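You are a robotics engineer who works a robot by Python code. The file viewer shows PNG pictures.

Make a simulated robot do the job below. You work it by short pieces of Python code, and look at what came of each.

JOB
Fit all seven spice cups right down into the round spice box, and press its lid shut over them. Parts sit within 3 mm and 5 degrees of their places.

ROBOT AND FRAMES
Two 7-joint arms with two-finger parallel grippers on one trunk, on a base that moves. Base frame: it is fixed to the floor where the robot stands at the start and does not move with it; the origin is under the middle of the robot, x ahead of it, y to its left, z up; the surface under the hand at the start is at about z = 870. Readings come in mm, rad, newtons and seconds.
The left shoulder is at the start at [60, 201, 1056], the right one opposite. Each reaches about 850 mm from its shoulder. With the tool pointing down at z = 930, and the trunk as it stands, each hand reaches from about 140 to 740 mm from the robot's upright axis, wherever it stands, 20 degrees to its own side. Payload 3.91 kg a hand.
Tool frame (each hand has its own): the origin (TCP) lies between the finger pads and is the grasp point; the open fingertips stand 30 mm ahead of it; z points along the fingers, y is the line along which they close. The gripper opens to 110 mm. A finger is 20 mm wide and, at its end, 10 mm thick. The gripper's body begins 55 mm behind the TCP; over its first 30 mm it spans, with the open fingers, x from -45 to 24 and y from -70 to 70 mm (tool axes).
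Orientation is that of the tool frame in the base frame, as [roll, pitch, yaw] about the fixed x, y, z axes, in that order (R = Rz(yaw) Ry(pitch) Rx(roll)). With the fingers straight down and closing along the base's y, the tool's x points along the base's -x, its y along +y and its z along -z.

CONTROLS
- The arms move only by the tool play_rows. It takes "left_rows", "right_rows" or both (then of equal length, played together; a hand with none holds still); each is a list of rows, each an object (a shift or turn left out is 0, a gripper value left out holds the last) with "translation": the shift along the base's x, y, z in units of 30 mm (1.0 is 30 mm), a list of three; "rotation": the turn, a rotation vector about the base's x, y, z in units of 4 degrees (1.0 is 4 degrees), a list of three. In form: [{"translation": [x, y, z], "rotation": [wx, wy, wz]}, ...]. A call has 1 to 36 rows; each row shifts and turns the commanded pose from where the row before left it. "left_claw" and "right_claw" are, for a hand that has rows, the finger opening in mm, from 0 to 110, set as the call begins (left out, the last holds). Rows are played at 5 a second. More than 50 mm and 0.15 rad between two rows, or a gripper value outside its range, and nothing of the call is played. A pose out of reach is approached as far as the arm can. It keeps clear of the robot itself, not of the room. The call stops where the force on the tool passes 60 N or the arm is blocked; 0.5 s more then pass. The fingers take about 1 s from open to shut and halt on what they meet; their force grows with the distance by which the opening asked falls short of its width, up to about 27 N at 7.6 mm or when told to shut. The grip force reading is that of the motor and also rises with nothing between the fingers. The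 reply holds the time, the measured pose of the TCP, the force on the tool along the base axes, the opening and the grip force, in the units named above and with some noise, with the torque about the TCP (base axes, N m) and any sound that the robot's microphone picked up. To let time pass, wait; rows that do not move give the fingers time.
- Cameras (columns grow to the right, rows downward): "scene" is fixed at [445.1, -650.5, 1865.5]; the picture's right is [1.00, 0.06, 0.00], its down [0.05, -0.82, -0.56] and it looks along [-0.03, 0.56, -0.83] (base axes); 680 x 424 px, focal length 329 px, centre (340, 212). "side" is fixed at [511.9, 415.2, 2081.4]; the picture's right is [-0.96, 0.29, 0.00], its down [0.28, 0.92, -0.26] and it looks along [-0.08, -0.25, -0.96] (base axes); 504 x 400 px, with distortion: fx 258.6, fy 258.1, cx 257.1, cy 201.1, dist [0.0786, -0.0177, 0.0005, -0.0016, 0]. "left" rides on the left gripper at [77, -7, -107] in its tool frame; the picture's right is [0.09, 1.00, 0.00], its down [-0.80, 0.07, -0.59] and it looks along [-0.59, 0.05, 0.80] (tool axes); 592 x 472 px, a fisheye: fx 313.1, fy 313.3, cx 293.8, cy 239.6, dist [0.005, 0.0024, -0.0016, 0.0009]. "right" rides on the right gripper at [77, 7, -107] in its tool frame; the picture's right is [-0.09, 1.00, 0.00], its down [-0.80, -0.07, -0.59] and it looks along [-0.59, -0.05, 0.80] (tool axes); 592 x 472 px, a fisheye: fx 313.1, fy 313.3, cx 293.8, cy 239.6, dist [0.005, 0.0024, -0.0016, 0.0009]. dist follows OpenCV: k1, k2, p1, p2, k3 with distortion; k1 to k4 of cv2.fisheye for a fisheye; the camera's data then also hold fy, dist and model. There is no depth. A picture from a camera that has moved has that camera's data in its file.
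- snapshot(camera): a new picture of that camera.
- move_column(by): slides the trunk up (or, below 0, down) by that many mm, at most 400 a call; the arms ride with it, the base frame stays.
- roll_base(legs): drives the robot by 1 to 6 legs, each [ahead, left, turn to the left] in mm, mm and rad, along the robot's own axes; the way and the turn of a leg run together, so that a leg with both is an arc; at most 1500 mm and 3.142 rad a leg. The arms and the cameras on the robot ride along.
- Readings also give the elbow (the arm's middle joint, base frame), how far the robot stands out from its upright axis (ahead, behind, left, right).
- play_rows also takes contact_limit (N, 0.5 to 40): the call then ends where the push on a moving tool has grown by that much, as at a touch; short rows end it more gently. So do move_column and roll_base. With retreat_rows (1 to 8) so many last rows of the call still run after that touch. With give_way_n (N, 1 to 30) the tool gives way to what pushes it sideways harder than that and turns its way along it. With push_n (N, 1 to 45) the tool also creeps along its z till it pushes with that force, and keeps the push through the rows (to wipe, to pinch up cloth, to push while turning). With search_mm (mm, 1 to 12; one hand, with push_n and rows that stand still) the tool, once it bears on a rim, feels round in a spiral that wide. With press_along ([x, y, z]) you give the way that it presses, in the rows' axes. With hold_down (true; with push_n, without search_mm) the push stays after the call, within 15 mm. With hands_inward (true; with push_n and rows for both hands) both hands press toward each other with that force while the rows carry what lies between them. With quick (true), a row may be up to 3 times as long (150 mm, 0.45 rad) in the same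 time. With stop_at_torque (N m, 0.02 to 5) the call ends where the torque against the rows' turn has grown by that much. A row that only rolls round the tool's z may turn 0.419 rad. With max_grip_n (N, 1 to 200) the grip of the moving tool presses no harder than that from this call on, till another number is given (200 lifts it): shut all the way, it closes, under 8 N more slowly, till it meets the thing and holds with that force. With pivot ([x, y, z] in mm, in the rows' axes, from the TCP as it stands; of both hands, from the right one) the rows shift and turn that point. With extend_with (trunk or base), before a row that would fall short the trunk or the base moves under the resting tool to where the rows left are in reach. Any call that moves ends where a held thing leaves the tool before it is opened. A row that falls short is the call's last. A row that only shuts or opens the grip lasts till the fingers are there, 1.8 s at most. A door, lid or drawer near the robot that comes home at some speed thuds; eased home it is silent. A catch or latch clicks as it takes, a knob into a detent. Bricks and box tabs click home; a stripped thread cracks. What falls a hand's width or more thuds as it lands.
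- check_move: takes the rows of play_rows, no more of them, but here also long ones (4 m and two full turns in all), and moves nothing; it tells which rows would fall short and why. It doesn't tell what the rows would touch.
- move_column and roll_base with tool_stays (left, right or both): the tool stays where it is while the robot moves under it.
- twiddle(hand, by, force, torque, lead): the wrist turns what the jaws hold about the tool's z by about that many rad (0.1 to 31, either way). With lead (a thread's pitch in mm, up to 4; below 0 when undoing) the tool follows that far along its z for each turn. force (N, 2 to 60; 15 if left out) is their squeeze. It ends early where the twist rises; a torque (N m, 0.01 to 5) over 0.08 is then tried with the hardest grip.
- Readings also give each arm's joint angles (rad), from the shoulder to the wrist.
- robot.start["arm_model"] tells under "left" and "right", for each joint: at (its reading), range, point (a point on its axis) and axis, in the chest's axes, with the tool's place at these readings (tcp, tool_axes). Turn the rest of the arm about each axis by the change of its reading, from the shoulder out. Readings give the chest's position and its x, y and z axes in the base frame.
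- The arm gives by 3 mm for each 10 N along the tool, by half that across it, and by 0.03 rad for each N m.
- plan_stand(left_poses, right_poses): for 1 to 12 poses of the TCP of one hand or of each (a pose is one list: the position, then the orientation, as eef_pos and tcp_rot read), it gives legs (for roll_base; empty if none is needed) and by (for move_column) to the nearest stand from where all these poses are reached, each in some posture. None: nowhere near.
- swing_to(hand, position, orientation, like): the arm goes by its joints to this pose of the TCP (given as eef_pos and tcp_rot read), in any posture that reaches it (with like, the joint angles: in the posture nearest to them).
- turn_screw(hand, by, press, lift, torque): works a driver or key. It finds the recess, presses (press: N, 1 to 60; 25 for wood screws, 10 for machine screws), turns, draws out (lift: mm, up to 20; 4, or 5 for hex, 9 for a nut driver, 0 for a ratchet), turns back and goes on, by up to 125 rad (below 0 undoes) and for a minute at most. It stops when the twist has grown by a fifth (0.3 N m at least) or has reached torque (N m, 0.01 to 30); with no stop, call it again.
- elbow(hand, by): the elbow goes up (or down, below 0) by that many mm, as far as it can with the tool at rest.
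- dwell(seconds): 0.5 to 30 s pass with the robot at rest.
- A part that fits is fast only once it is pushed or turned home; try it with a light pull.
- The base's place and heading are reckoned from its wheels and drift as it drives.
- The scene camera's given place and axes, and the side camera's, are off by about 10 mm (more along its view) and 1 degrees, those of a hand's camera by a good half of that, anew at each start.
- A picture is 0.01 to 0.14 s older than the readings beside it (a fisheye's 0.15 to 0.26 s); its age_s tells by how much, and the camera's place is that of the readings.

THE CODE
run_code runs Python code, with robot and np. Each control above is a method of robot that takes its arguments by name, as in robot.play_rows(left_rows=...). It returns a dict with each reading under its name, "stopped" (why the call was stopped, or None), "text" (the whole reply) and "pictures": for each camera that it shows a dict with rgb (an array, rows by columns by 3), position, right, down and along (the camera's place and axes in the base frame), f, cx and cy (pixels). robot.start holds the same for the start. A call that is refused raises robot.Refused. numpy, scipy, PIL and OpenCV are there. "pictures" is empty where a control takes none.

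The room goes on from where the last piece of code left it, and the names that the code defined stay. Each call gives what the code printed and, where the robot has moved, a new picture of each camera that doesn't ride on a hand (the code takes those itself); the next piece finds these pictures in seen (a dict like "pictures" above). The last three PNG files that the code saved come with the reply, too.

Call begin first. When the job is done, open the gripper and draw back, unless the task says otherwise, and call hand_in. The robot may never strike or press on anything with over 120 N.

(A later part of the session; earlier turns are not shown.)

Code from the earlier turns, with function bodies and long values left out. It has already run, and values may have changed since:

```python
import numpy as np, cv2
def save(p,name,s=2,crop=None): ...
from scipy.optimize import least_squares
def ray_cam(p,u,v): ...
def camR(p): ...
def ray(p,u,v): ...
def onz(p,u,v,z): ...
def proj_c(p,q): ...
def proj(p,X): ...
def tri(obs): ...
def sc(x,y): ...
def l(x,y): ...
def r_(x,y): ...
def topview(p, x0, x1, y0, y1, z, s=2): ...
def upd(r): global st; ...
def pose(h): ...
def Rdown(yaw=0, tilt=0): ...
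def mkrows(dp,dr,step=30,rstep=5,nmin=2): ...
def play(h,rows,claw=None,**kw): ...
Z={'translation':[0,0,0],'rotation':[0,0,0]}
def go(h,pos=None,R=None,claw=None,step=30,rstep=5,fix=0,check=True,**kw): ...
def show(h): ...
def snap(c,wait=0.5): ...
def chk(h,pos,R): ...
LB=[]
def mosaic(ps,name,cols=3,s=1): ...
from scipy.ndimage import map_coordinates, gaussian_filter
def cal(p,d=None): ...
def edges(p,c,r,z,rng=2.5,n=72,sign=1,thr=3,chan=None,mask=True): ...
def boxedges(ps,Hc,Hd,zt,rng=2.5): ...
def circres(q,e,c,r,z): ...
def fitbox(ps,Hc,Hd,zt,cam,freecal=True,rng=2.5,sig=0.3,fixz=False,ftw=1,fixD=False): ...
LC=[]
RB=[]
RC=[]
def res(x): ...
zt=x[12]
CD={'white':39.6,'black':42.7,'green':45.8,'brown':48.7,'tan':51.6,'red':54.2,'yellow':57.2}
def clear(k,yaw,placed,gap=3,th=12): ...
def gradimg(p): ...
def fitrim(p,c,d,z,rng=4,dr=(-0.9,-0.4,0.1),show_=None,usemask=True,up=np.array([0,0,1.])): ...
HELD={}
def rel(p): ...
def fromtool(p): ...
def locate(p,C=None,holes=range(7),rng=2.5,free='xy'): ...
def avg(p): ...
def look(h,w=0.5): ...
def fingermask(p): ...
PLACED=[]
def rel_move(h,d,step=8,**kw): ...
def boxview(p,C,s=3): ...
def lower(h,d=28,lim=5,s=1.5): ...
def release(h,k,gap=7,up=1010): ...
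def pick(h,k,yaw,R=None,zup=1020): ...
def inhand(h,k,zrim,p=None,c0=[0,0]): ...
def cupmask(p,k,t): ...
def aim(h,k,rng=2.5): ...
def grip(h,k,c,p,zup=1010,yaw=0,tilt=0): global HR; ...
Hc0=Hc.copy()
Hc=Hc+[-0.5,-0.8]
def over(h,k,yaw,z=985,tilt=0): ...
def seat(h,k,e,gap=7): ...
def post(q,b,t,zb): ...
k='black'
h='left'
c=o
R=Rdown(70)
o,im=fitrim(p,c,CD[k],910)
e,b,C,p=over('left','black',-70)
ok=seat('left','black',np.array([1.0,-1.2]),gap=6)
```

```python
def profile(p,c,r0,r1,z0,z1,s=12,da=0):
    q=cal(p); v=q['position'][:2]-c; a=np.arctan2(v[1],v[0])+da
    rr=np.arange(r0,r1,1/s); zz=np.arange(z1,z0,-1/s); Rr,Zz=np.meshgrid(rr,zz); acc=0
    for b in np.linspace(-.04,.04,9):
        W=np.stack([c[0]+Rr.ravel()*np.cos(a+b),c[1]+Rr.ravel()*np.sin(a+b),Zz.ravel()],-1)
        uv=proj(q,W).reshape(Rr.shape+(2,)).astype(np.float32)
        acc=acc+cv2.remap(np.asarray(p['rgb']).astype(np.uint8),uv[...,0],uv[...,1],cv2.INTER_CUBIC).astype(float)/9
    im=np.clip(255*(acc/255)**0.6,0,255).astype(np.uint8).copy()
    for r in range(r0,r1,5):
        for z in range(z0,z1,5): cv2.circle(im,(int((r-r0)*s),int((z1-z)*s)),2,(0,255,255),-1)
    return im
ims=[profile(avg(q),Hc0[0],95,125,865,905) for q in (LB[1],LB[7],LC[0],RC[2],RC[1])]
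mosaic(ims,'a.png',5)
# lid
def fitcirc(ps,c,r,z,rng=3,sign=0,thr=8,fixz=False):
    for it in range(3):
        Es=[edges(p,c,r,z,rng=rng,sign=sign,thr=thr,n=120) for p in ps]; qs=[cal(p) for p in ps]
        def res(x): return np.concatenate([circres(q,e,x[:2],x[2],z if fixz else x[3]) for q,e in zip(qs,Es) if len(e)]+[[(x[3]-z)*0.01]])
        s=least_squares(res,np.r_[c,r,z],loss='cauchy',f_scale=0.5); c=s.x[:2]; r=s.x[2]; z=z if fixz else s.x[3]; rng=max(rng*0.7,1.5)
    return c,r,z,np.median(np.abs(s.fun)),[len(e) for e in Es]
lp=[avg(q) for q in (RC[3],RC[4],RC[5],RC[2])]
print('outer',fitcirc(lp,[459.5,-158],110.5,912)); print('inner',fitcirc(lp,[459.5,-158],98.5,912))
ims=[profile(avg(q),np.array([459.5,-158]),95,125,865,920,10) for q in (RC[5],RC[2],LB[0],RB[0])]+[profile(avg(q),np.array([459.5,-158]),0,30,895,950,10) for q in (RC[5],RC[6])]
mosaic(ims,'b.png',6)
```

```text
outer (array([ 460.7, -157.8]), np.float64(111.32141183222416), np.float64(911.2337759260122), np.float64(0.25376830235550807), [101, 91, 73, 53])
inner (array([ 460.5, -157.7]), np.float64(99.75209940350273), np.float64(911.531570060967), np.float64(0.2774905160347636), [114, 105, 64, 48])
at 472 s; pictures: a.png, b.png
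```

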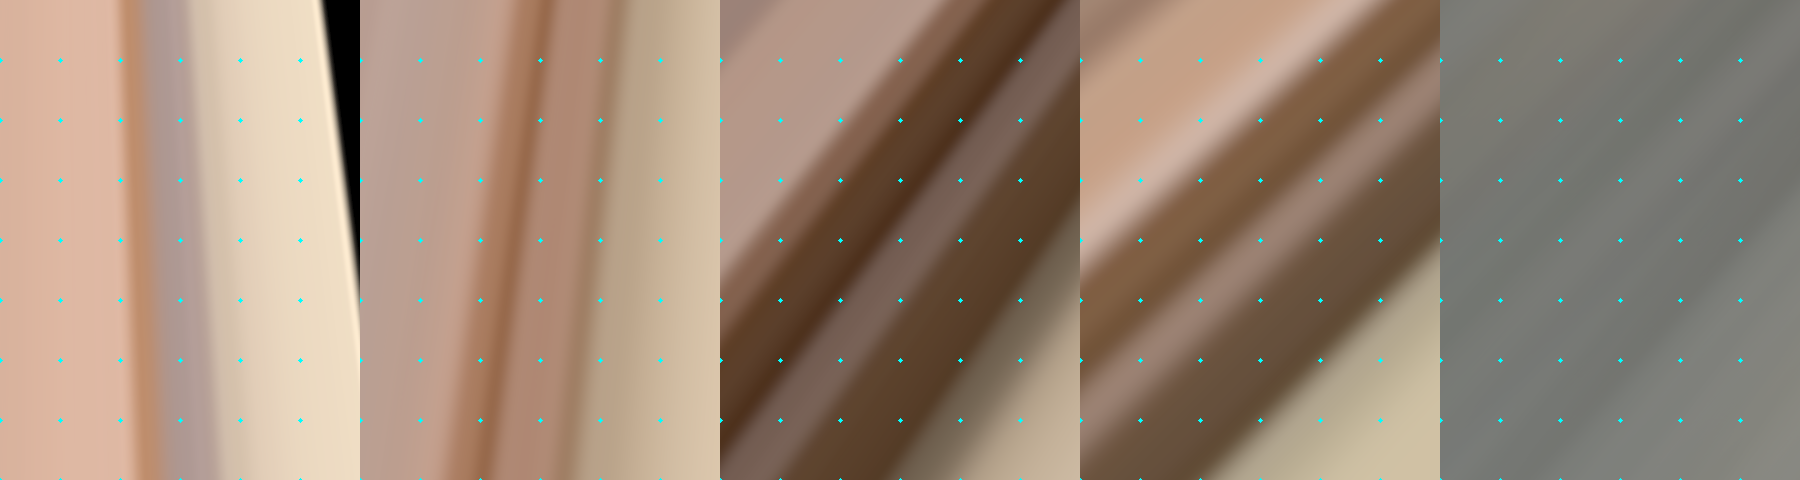

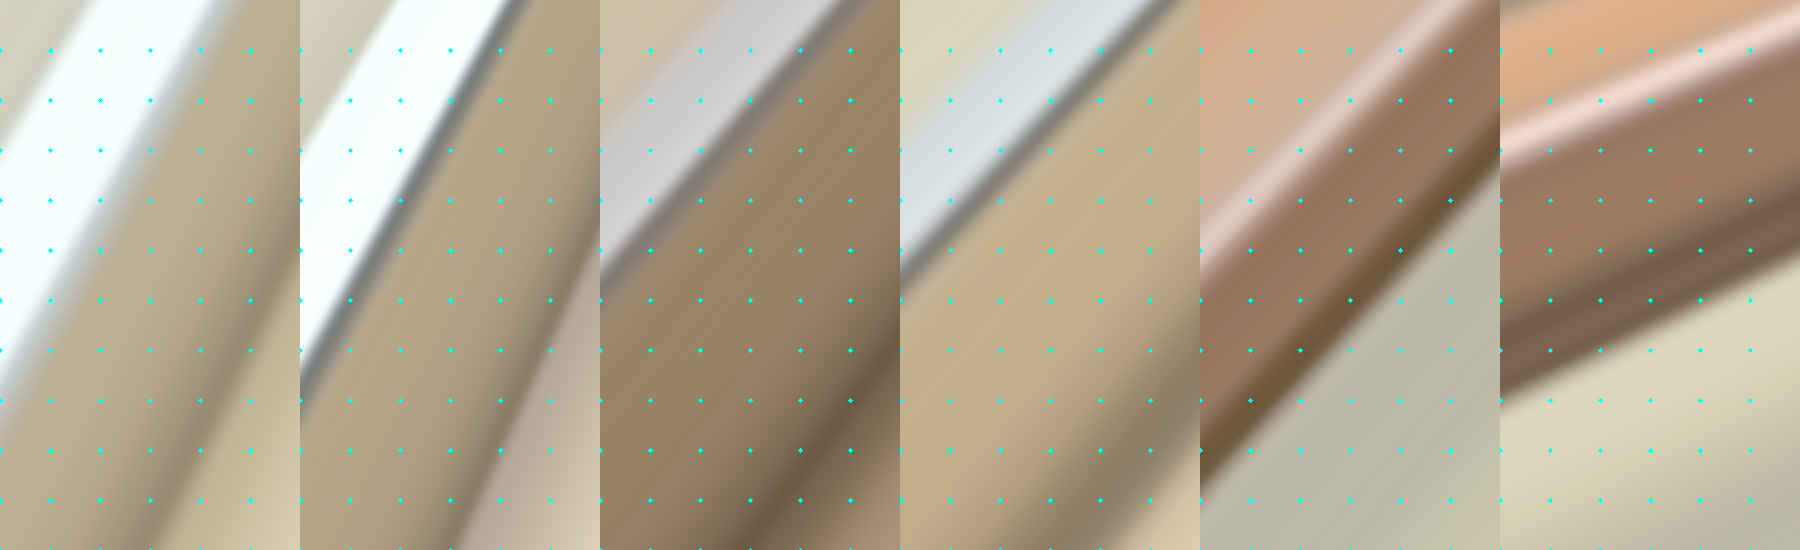

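```python
go('left',[480,200,1090],Rdown(20),check=False); go('left',[380,470,1130],Rdown(0),check=False)
def cmpbox(pa,pb,ca,cb,s=4):
    ims=[];ms=[]
    for p,c in((pa,ca),(pb,cb)):
        q=cal(p); im=topview(q,c[0]-120,c[0]+120,c[1]-120,c[1]+120,zt,s)[:240*s,:240*s]
        m=topview(dict(q,rgb=(cupmask(p,None,None)*255)),c[0]-120,c[0]+120,c[1]-120,c[1]+120,zt,s)[:240*s,:240*s]>200
        g=np.log(im.astype(np.float32)+15); g=cv2.GaussianBlur(g,(0,0),1.5)-cv2.GaussianBlur(g,(0,0),8); ims.append(g); ms.append(m)
    yy,xx=np.mgrid[:240*s,:240*s]; rr=np.hypot(xx-120*s,yy-120*s)/s
    m=cv2.erode((ms[0]&ms[1]).astype(np.uint8),np.ones((21,21),np.uint8)).astype(bool)&(rr>100)&(rr<114)
    Y,X=np.nonzero(m); Y=Y[::3];X=X[::3]; a=ims[0][Y,X]
    def cost(d):
        b=np.stack([map_coordinates(ims[1][...,j],[Y-d[0]*s,X-d[1]*s],order=1) for j in range(3)],-1)
        return -np.corrcoef(a.ravel(),b.ravel())[0,1]
    best=min((cost((i,j)),i,j) for i in np.arange(-4,4.1,1) for j in np.arange(-4,4.1,1))
    from scipy.optimize import minimize
    r=minimize(cost,np.array(best[1:])+.01,method='Nelder-Mead',options={'xatol':.03,'initial_simplex':np.array(best[1:])+np.array([[0,0],[.5,0],[0,.5]])})
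    return cb+r.x,-r.fun
go('right',[450,0,1100],Rdown(0),claw=110,check=False)
RB2=[]
for i,yaw in ((3,45),(0,0),(4,-45),(1,0)):
    ref=avg(RB[i]); cref=locate(ref,C=Hc0)[0][0]
    go('right',RB[i]['tp'],Rdown(yaw),check=False,step=20); p=look('right'); RB2.append(p)
    print(cref,cmpbox(ref,p,cref,Hc[0]))
go('right',[470,100,1060],Rdown(0),check=False)
go('right',[450,-158,1050],Rdown(0),claw=64,check=False); pl1=look('right')
print(fitcirc([pl1],[460,-158],111.3,911.3,fixz=True),fitcirc([pl1],[460,-158],99.75,911.5,fixz=True))
go('right',[460,-158,995],Rdown(0),step=15,check=False); pl2=look('right')
print(fitcirc([pl2],[460,-158],111.3,911.3,fixz=True),fitcirc([pl2],[460,-158],99.75,911.5,fixz=True))
o,im=fitrim(pl2,[460,-158],32.5,936.5); print(o); save(im,'a.png',1); save(pl2,'b.png',1.5)
```

```text
[498.3 173.1] (array([498.3, 172.1]), np.float64(0.9683063562417953))
[498.8 173. ] (array([498.5, 172.1]), np.float64(0.9727085859195614))
[497.7 172. ] (array([498.6, 171.1]), np.float64(0.9527020772789297))
[498.4 172.5] (array([498.7, 171. ]), np.float64(0.9823831126942278))
(array([ 461.9, -159.9]), np.float64(111.44998376995521), 911.3, np.float64(0.13358443772421155), [94]) (array([ 461.9, -160. ]), np.float64(99.96756551466378), 911.5, np.float64(0.12569299331413192), [100])
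(array([ 462.3, -159.1]), np.float64(111.64309255217508), 911.3, np.float64(0.24006464101810282), [70]) (array([ 462.3, -159.2]), np.float64(100.28509608149425), 911.5, np.float64(0.13492790397245857), [85])
[ 463.2 -159.5]
at 502 s; pictures: scene, side, a.png, b.png
```

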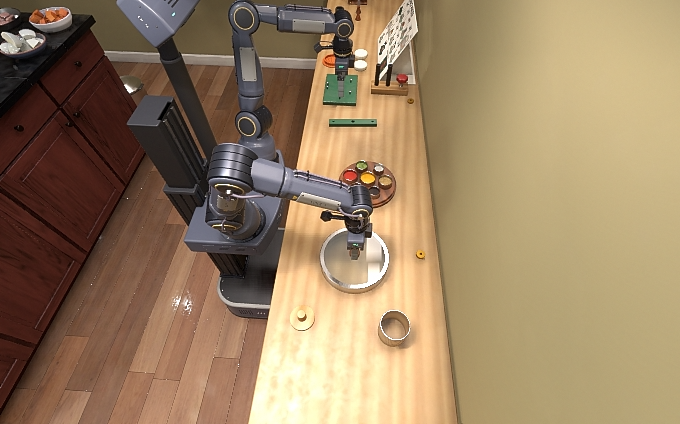

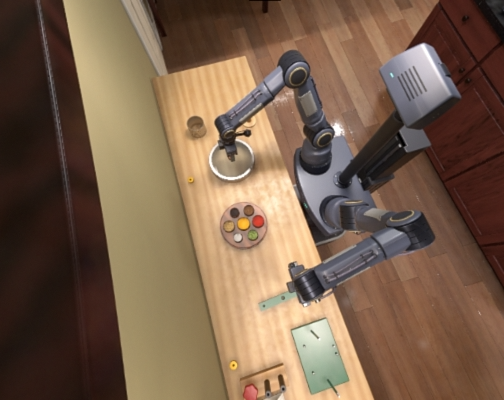

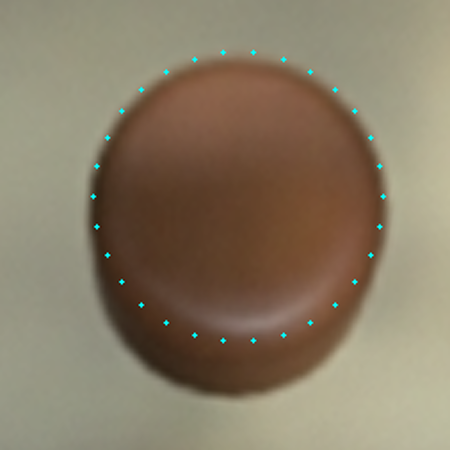

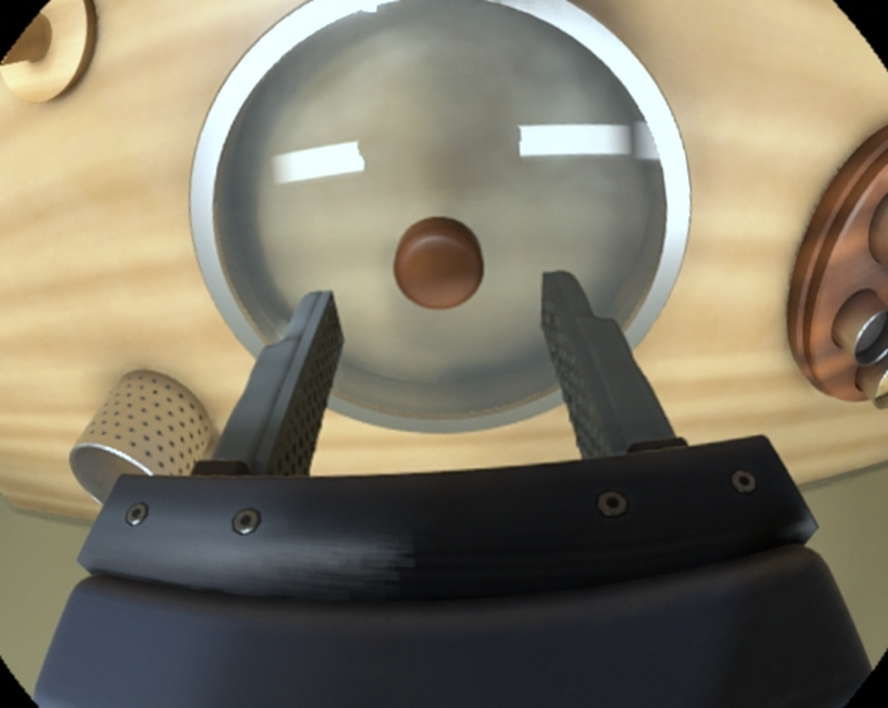

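```python
BOX=np.array([498.5,171.6]); h='right'; HR=np.eye(3)
rel_move(h,np.r_[462.3,-159.3,972]-pl2['tp'],10); p=look(h)
c=fitcirc([p],[462,-159.3],99.9,911.5,fixz=True); print(c,p['tp'],np.degrees(p['tR'][:2,2]))
r=rel_move(h,np.r_[c[0],947]-p['tp'],6,contact_limit=5); assert not r['stopped']
pg0=look(h); c0=fitcirc([pg0],c[0],99.9,911.5,fixz=True); print(c0,pg0['tp'])
play(h,[Z]*8,claw=0,max_grip_n=200); pg1=look(h); show(h)
c1=fitcirc([pg1],c[0],99.9,911.5,fixz=True); print(c1,pg1['tp'],np.degrees(pg1['tR'][:2,2]))
rel_move(h,[0,0,12],3); rel_move(h,[0,0,20],6); upd(robot.dwell(seconds=1)); show(h); pg2=look(h)
save(pg1,'a.png',1.5); save(pg2,'b.png',1.5)
```

```text
(array([ 461.7, -160.2]), np.float64(100.24100566316277), 911.5, np.float64(0.15949649728205673), [61]) [ 462.1 -159.9  970.6] [ 0.1 -0.3]
(array([ 460.9, -158.8]), np.float64(99.84296904964248), 911.5, np.float64(0.1517289685212268), [57]) [ 461.3 -158.1  945.9]
right pos [ 462.  -159.6  947.4] rot(deg) [-0.5  0.1 -0.1] F [0.4, -0.9, 1.3] T [0.0, -0.03, -0.02] w 33.0 g 26.6 t 508.3
(array([ 461.9, -159.1]), np.float64(100.3251959351138), 911.5, np.float64(0.13953533652960645), [58]) [ 461.9 -158.9  947.1] [-0.1 -0.5]
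right pos [ 462.8 -159.7  979.3] rot(deg) [-0.5  0.2 -0.1] F [-0.4, 0.1, -3.9] T [-0.03, 0.0, 0.01] w 33.0 g 26.2 t 512.2
at 513 s; pictures: scene, side, a.png, b.png
```

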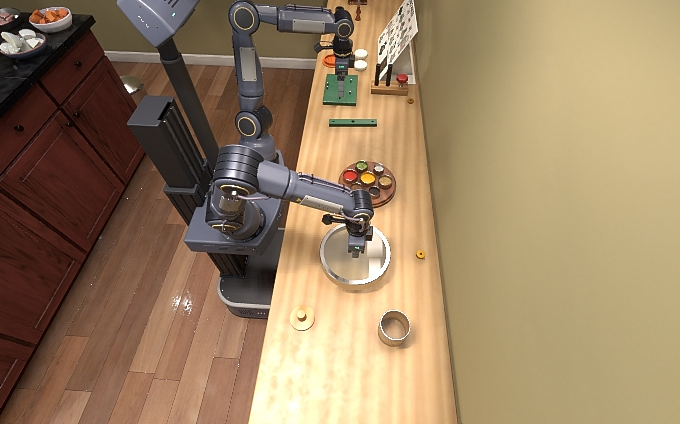

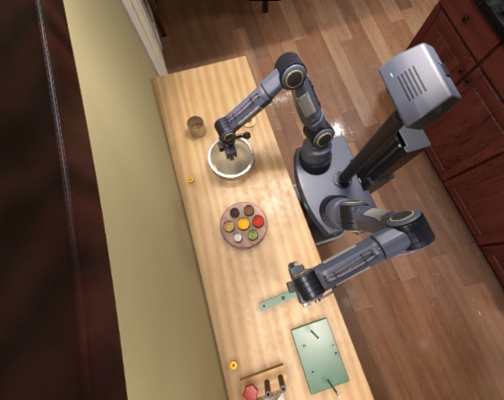

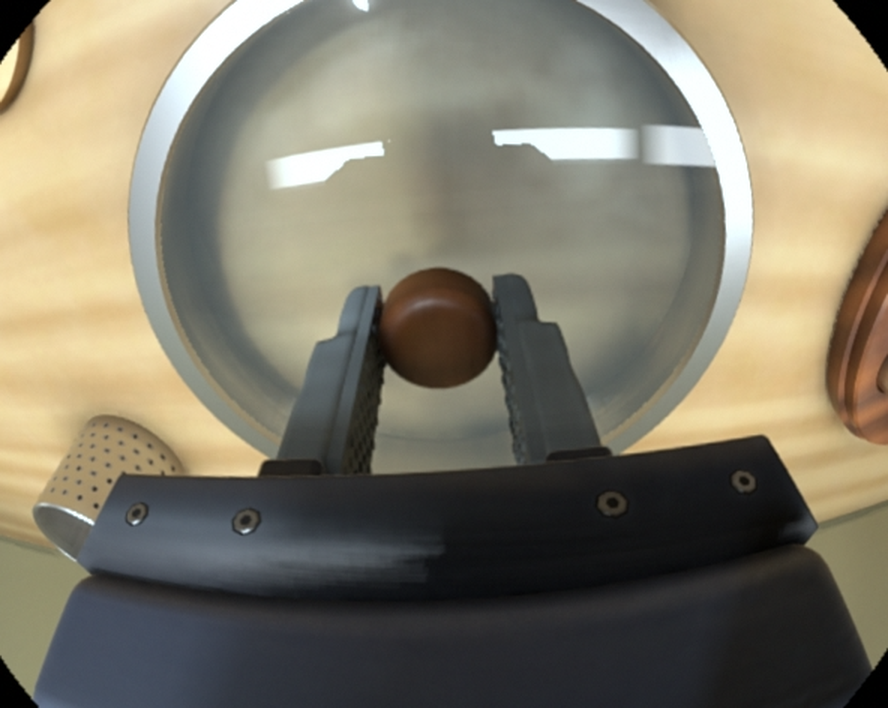

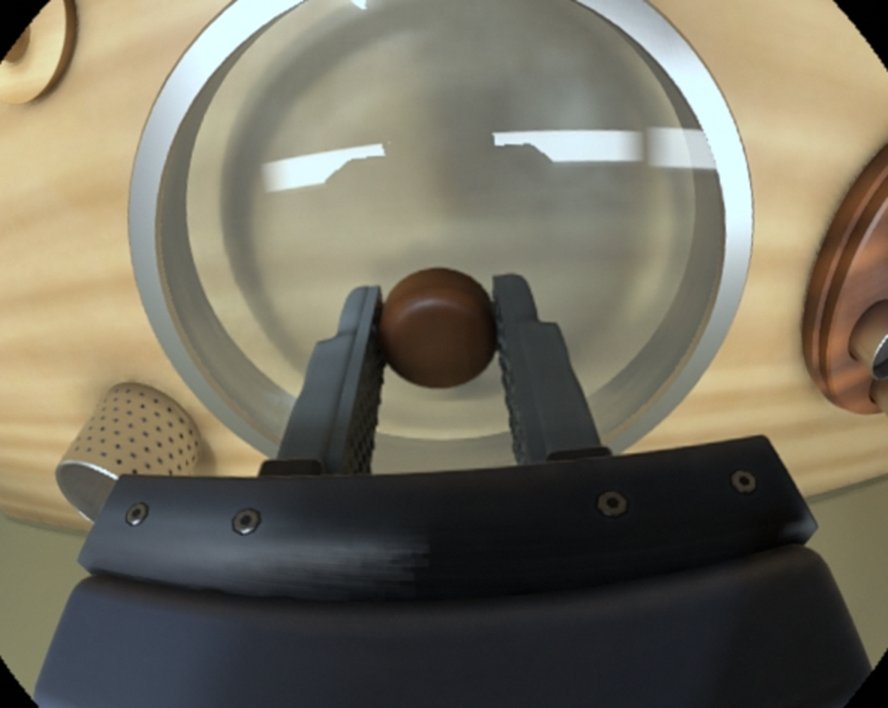

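```python
def toolframe(p):
    p2=dict(p); p2['tp']=np.zeros(3); p2['tR']=pg1['tR']; return fromtool(p2)
g=toolframe(pg2); dz=pg1['tp'][2]-870
print('top inner',fitcirc([g],[0,0],100,41.5-dz,fixz=True),'on table',fitcirc([toolframe(pg1)],[0,0],100,41.5-dz,fixz=True))
cb=fitcirc([g],[0,0],109,-dz,fixz=True,sign=-1,thr=4); print('bottom inner',cb)
LT=pg1['tR'].T@np.r_[cb[0],-dz]; LN=pg1['tR'].T@np.array([0,0,1.]); print(LT)
rel_move(h,[0,0,45],12)
p=look(h); b=p['tp']+p['tR']@LT
rel_move(h,np.r_[BOX-b[:2],0],18); p=look(h); b=p['tp']+p['tR']@LT; print(b)
rel_move(h,np.r_[BOX-b[:2],926-b[2]],6)
def lidlook():
    p=look(h); b=p['tp']+p['tR']@LT; n=p['tR']@LN; print('lid bottom centre',b,'need',BOX-b[:2],'tilt',np.degrees(n[:2])); show(h); return p,b
p,b=lidlook(); save(p,'a.png',2); save(boxview(p,Hc-Hc[0]+BOX),'b.png',1.3)
```

```text
top inner (array([-0.1, -0.1]), np.float64(100.30892289886518), np.float64(-35.55212590333781), np.float64(0.02692040923123197), [61]) on table (array([-0. , -0.1]), np.float64(100.32653213825982), np.float64(-35.55212590333781), np.float64(0.1336333715242551), [58])
bottom inner (array([-0.1, -0.1]), np.float64(109.30551671366275), np.float64(-77.05212590333781), np.float64(0.100981469005439), [67])
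[ 0.   0.6 77.1]
[498.3 173.3 948. ]
lid bottom centre [500.5 170.6 925.6] need [-2.  1.] tilt [0.1 0. ]
right pos [ 500.2  170.6 1003.3] rot(deg) [-0.5  0.2 -0.1] F [0.2, -0.4, -4.6] T [-0.03, 0.01, 0.02] w 33.0 g 26.6 t 522.5
at 523 s; pictures: scene, side, a.png, b.png
```

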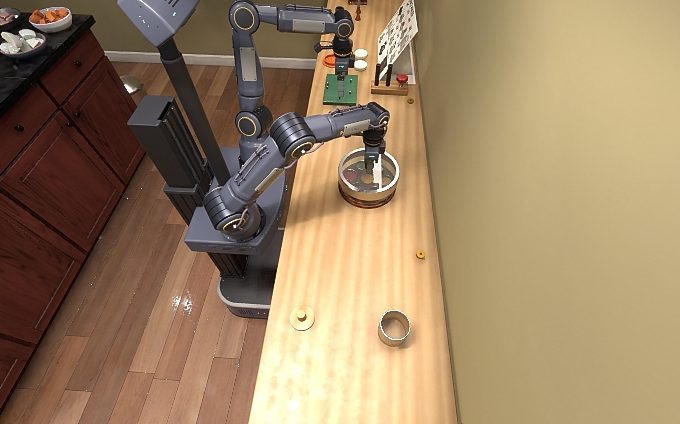

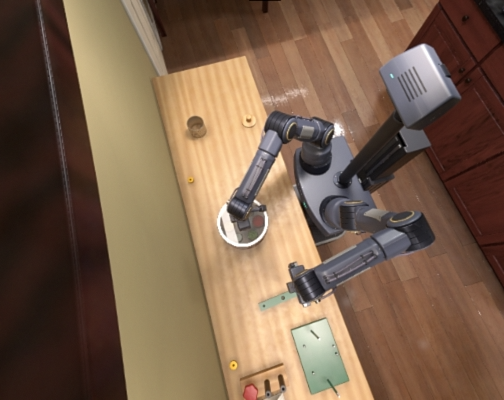

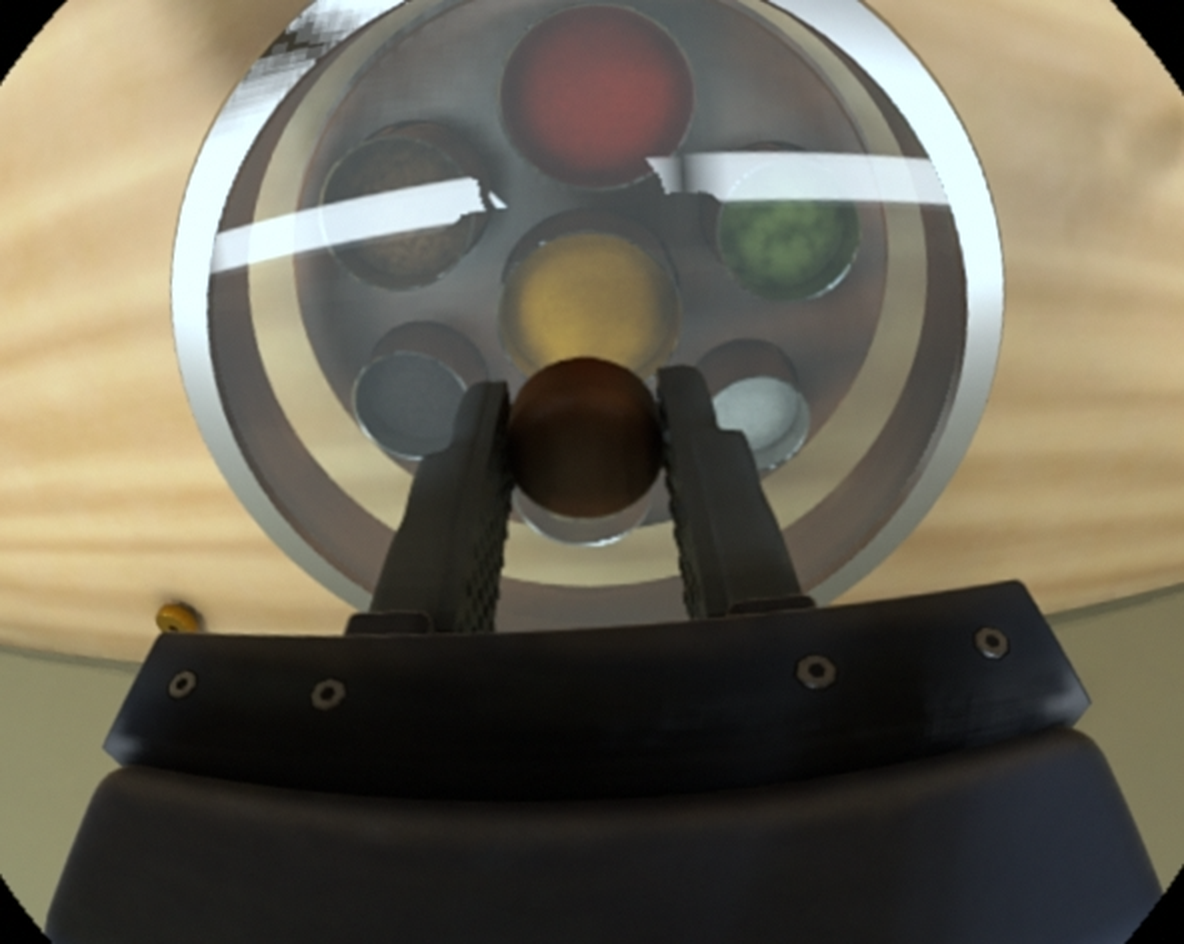

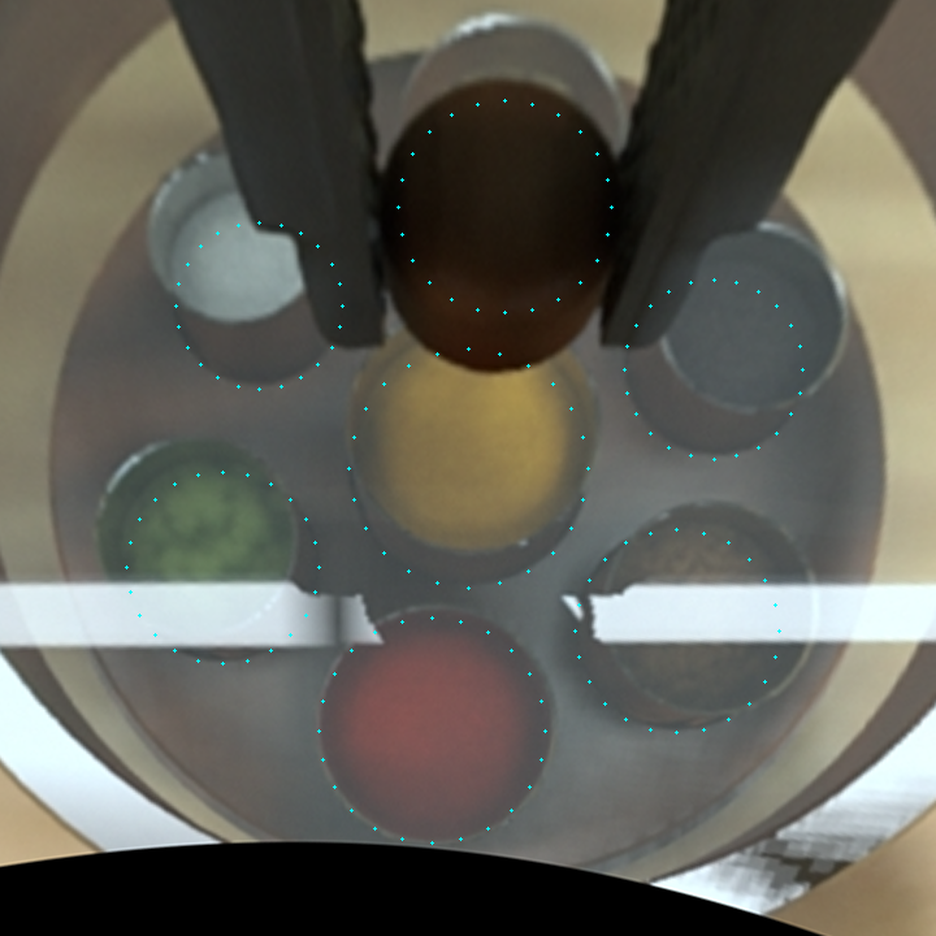

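```python
def boxedge(p,c=BOX,amax=110):
    q=cal(p); e=edges(p,c,108,894,rng=3,n=180,sign=1,thr=5)
    W=onz(q,e[:,0],e[:,1],894); a=np.degrees(np.arctan2(W[:,1]-c[1],W[:,0]-c[0])); e=e[np.abs(a)<amax]
    s=least_squares(lambda x:circres(q,e,x[:2],x[2],894),np.r_[c,108],loss='cauchy',f_scale=0.3)
    return s.x,np.median(np.abs(s.fun)).round(2),len(e)
print('ref',boxedge(RB2[3],amax=95),boxedge(RB2[1],amax=95)); x=boxedge(p,amax=95); print('now',x)
rel_move(h,np.r_[BOX-b[:2],0]); r=rel_move(h,[0,0,-23],5,contact_limit=4); assert not r['stopped']
p,b=lidlook(); x=boxedge(p,amax=95); print('now',x,'need',x[0][:2]-b[:2]); save(p,'a.png',2)
```

```text
ref (array([499.4, 170.9, 108.3]), np.float64(0.32), 19) (array([498.4, 172.3, 108.7]), np.float64(0.12), 88)
now (array([499.5, 171.8, 108.3]), np.float64(0.14), 52)
lid bottom centre [497.5 169.3 904.5] need [1.  2.3] tilt [0.1 0. ]
right pos [497.4 169.1 981.1] rot(deg) [-0.5  0.2 -0.1] F [1.0, 0.0, -4.2] T [0.02, 0.01, 0.02] w 33.0 g 26.9 t 525.4
now (array([500.2, 171.6, 108.5]), np.float64(0.12), 48) need [2.7 2.4]
at 525 s; pictures: scene, side, a.png
```

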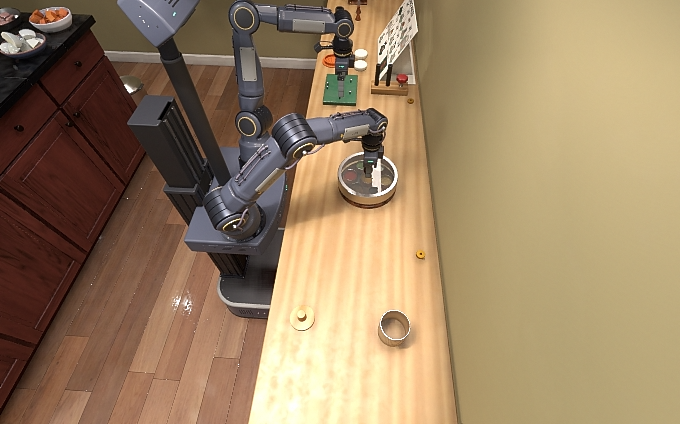

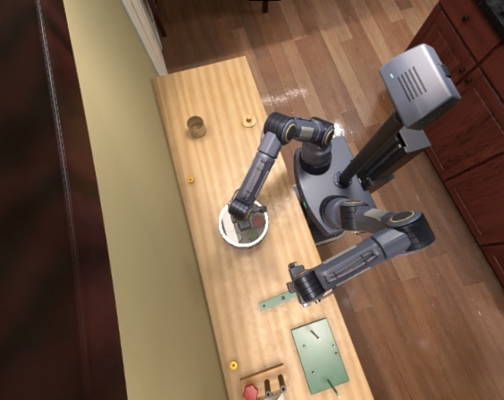

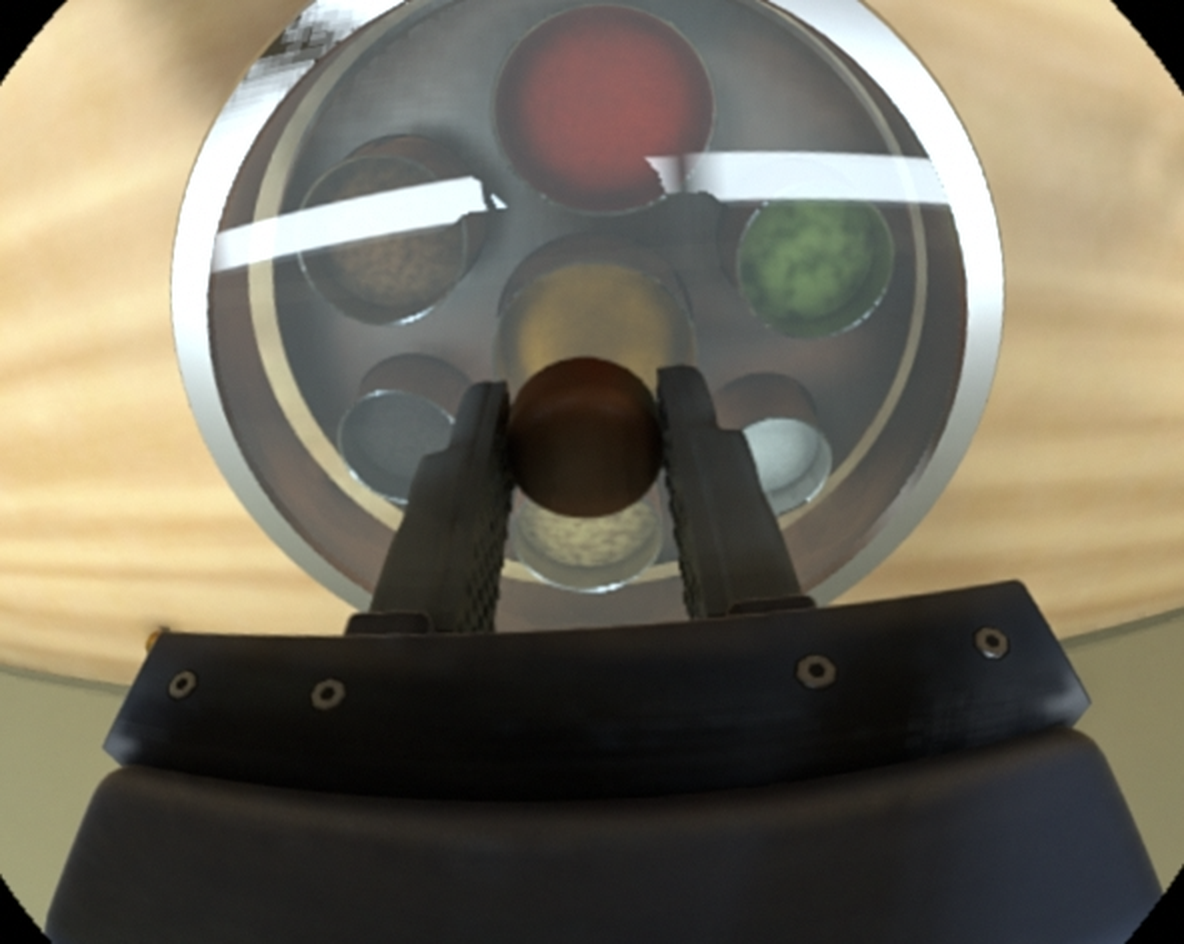

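```python
rel_move(h,[2.3,2.3,0]); r=rel_move(h,[0,0,-4],2,contact_limit=4); assert not r['stopped']
p,b=lidlook(); x=boxedge(p,amax=95); print('now',x,'need',x[0][:2]-b[:2]); save(p,'a.png',2)
save(topview(cal(p),378,618,52,292,b[2],4),'b.png',1)
```

```text
lid bottom centre [498.2 173.2 897.6] need [ 0.3 -1.6] tilt [0.1 0. ]
right pos [498.7 172.8 975.3] rot(deg) [-0.5  0.2 -0.1] F [0.0, 0.6, -4.7] T [0.0, 0.01, 0.01] w 33.0 g 26.6 t 527.6
now (array([498.4, 171.3, 107.3]), np.float64(0.12), 42) need [ 0.1 -1.9]
at 528 s; pictures: scene, side, a.png, b.png
```

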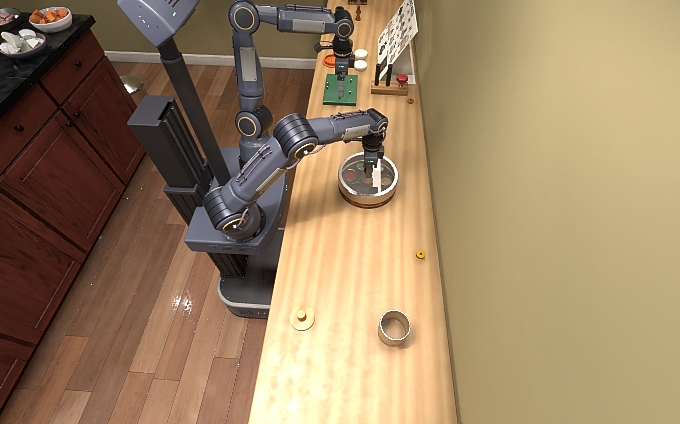

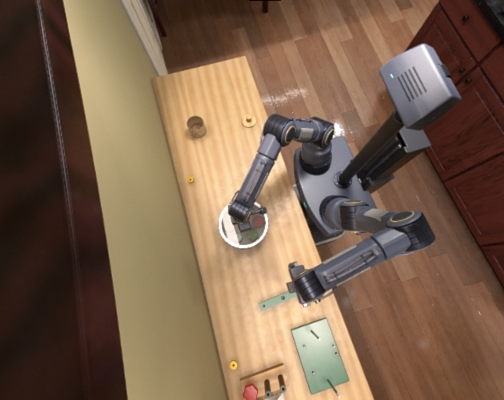

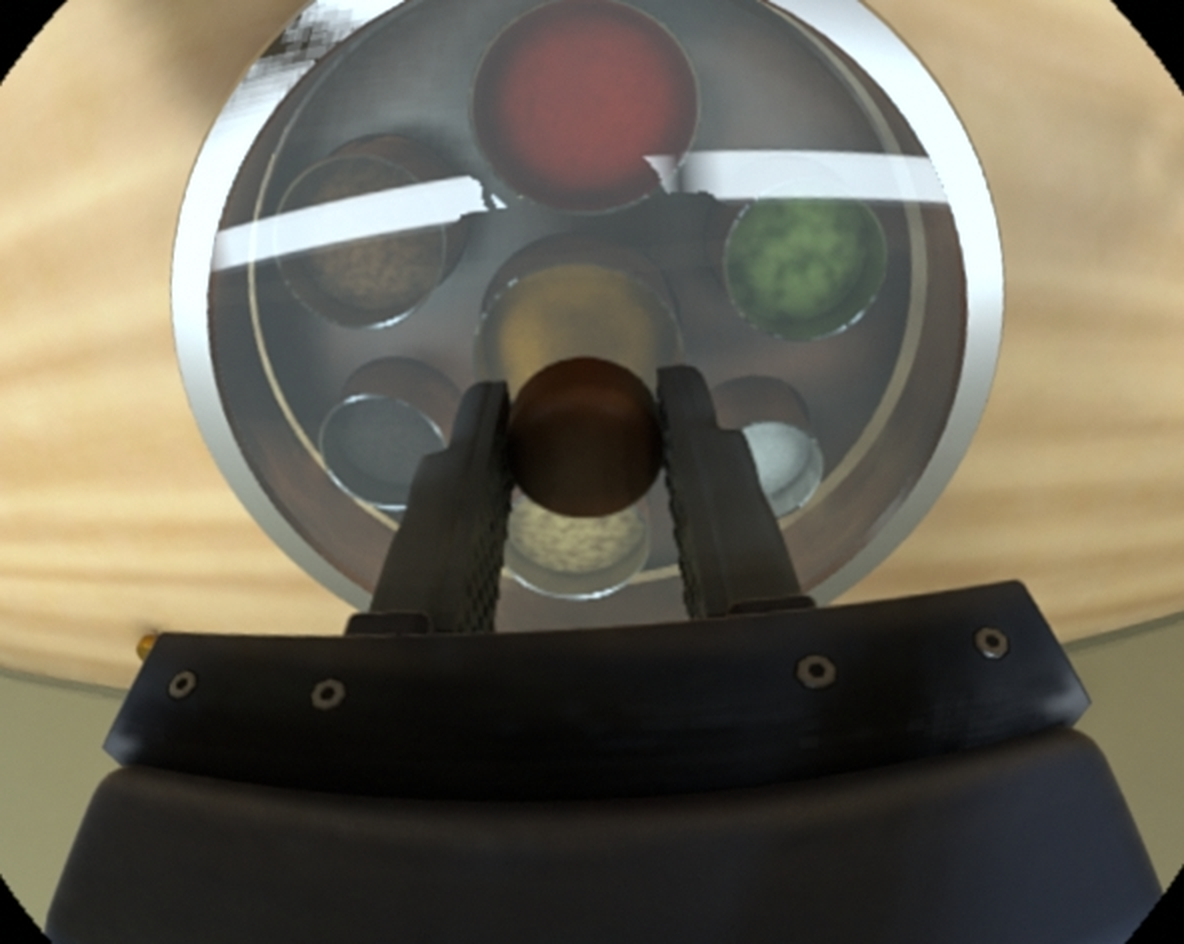

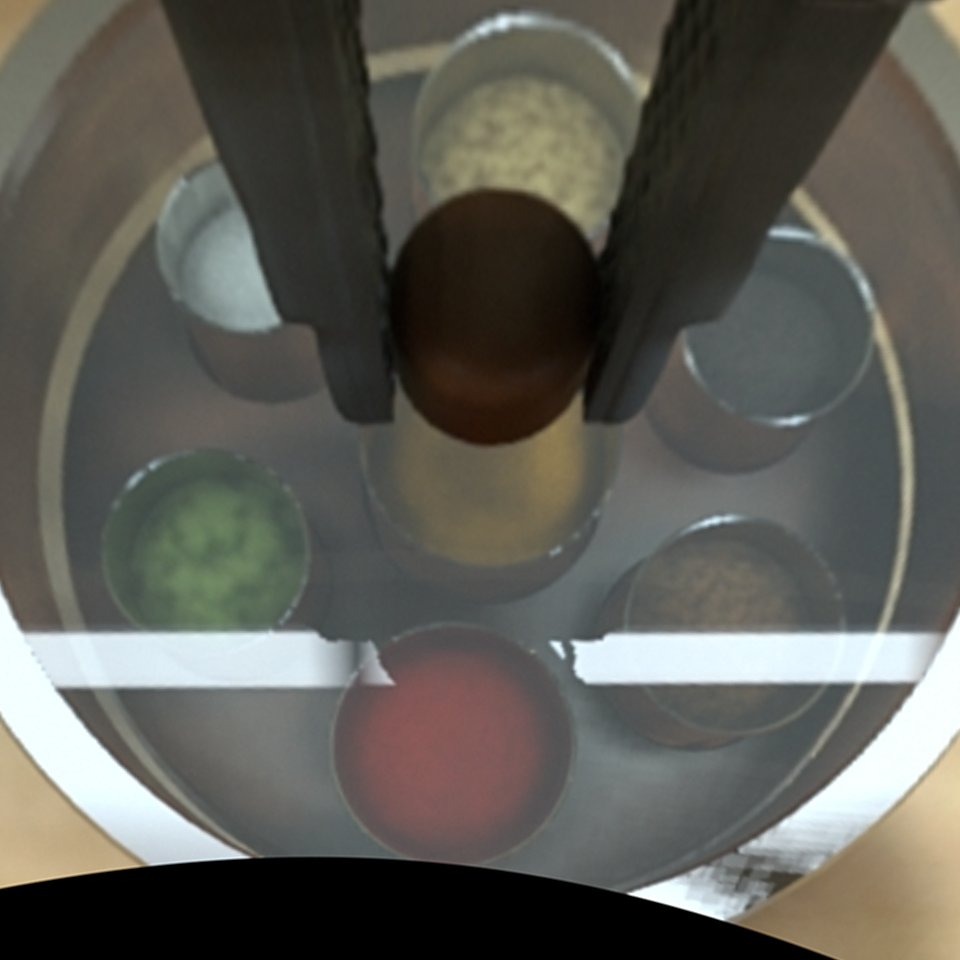

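```python
rel_move(h,[0.1,-1.4,0]); p,b=lidlook(); x=boxedge(p,amax=95); e=x[0][:2]-b[:2]; print('now',x,'need',e)
if np.linalg.norm(e)<1.5:
    r=play(h,[{'translation':[0,0,-1/30]}]*18,contact_limit=6); print(r['text'][-400:]); p,b=lidlook()
save(p,'a.png',2)
```

```text
lid bottom centre [500.  171.9 898.5] need [-1.5 -0.3] tilt [0.  0.1]
right pos [501.2 171.9 974.8] rot(deg) [-0.5  0.2 -0.1] F [0.0, -0.3, -4.2] T [-0.01, -0.03, 0.03] w 33.0 g 26.8 t 529.0
now (array([498.8, 171.4, 108.3]), np.float64(0.11), 45) need [-1.2 -0.5]
STOPPED: stopped in row 16 (right hand): the force on the tool changed by as much as was asked; the commanded pose now lies on the row's line, as far along as the tool got
p): [-499.0, 91.0]
robot x, y, heading: [1.5, 95.4, 0.001]
stands out: [553.0, 287.0, 444.0, 296.0]
chest position: [1.8, 100.5, 1054.6]
chest axes: [[1.0, 0.0004, -0.0019], [-0.0004, 1.0, -0.0011], [0.0019, 0.0011, 1.0]]
stops so far: 1
stopped in row 16 (right hand): the force on the tool changed by as much as was asked; the commanded pose now lies on the row's line, as far along as the tool got
lid bottom centre [500.  169.9 884.9] need [-1.5  1.7] tilt [ 0.1 -0. ]
right pos [500.  169.  962.1] rot(deg) [-0.5  0.2 -0.1] F [-0.7, 0.6, -3.1] T [0.04, -0.01, -0.06] w 33.0 g 26.4 t 533.2
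at 533 s; pictures: scene, side, a.png
```

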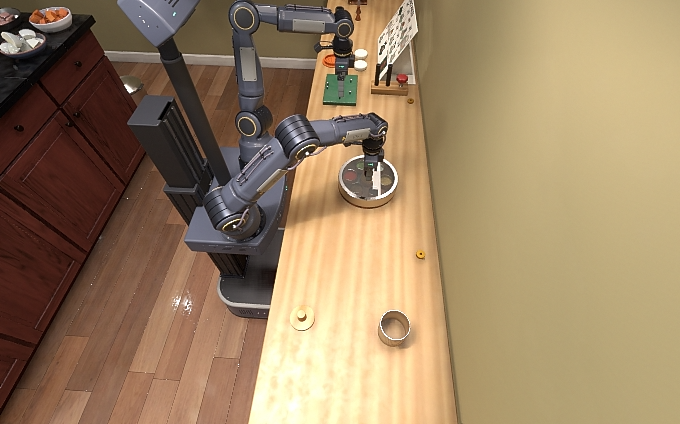

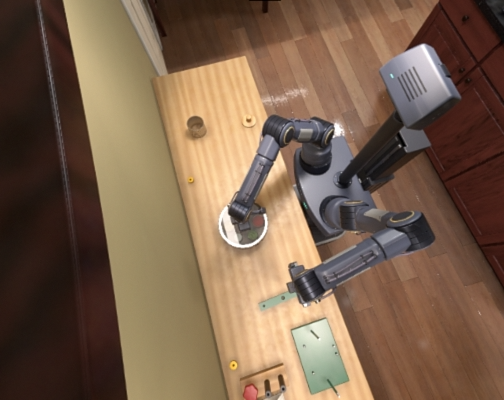

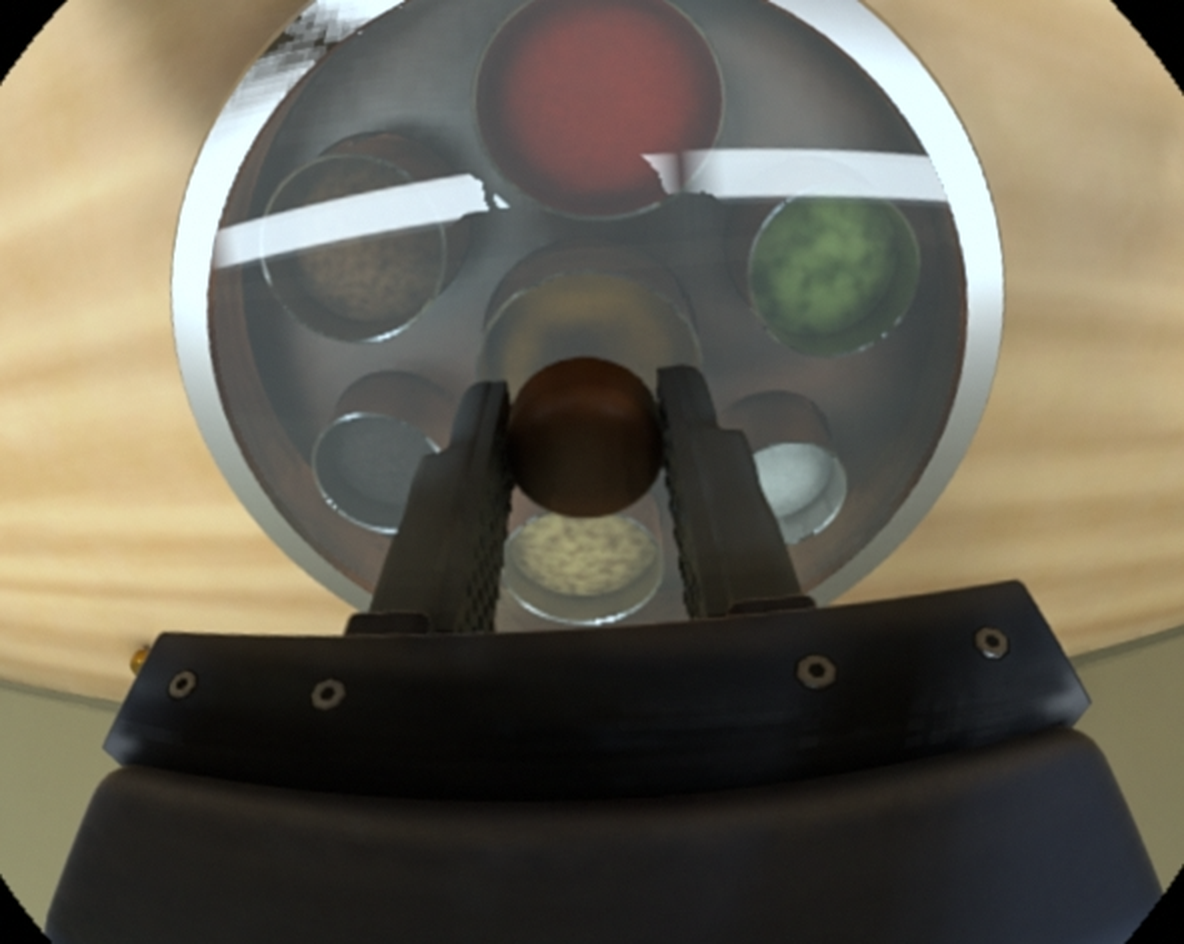

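```python
def brief(r):
    print([l for l in r['text'].split('\n') if l.startswith(('t:','right_eef','right_mean','right_contact','right_torque','right_width','right_tcp')) or not l.startswith(('left','right','trunk','robot x','stands','chest'))])
for f in (10,20,30):
    r=play(h,[Z]*10,push_n=f); brief(r)
p,b=lidlook(); save(p,'a.png',1.5)
```

```text
['t: 535.4', 'right_eef_pos: [499.9, 169.0, 962.1]', 'right_tcp_rot: [-3.133, -0.001, 3.139]', 'right_contact_force: [-1.5, -0.1, 4.6]', 'right_mean force: [-1.59, -0.85, 5.59]', 'right_torque: [-0.02, 0.03, 0.03]', 'right_width: 33.0', 'stops so far: 1']
['t: 537.6', 'right_eef_pos: [499.9, 169.0, 962.1]', 'right_tcp_rot: [-3.133, 0.001, 3.139]', 'right_contact_force: [-3.1, -2.3, 14.9]', 'right_mean force: [-2.99, -1.96, 15.15]', 'right_torque: [-0.13, 0.1, 0.02]', 'right_width: 33.0', 'stops so far: 1']
['t: 539.8', 'right_eef_pos: [499.3, 171.8, 963.1]', 'right_tcp_rot: [-3.137, 0.002, 3.138]', 'right_contact_force: [-5.7, -2.0, 25.3]', 'right_mean force: [-5.08, -1.84, 24.71]', 'right_torque: [-0.1, 0.12, 0.02]', 'right_width: 33.0', 'heard: snap', 'stops so far: 1']
lid bottom centre [499.6 172.2 885.5] need [-1.1 -0.6] tilt [-0.2 -0.2]
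right pos [499.4 171.8 963.1] rot(deg) [-0.3 -0.1 -0.2] F [-5.9, -1.2, 25.0] T [-0.1, 0.13, 0.02] w 33.0 g 27.1 t 540.4
at 540 s; pictures: scene, side, a.png
```

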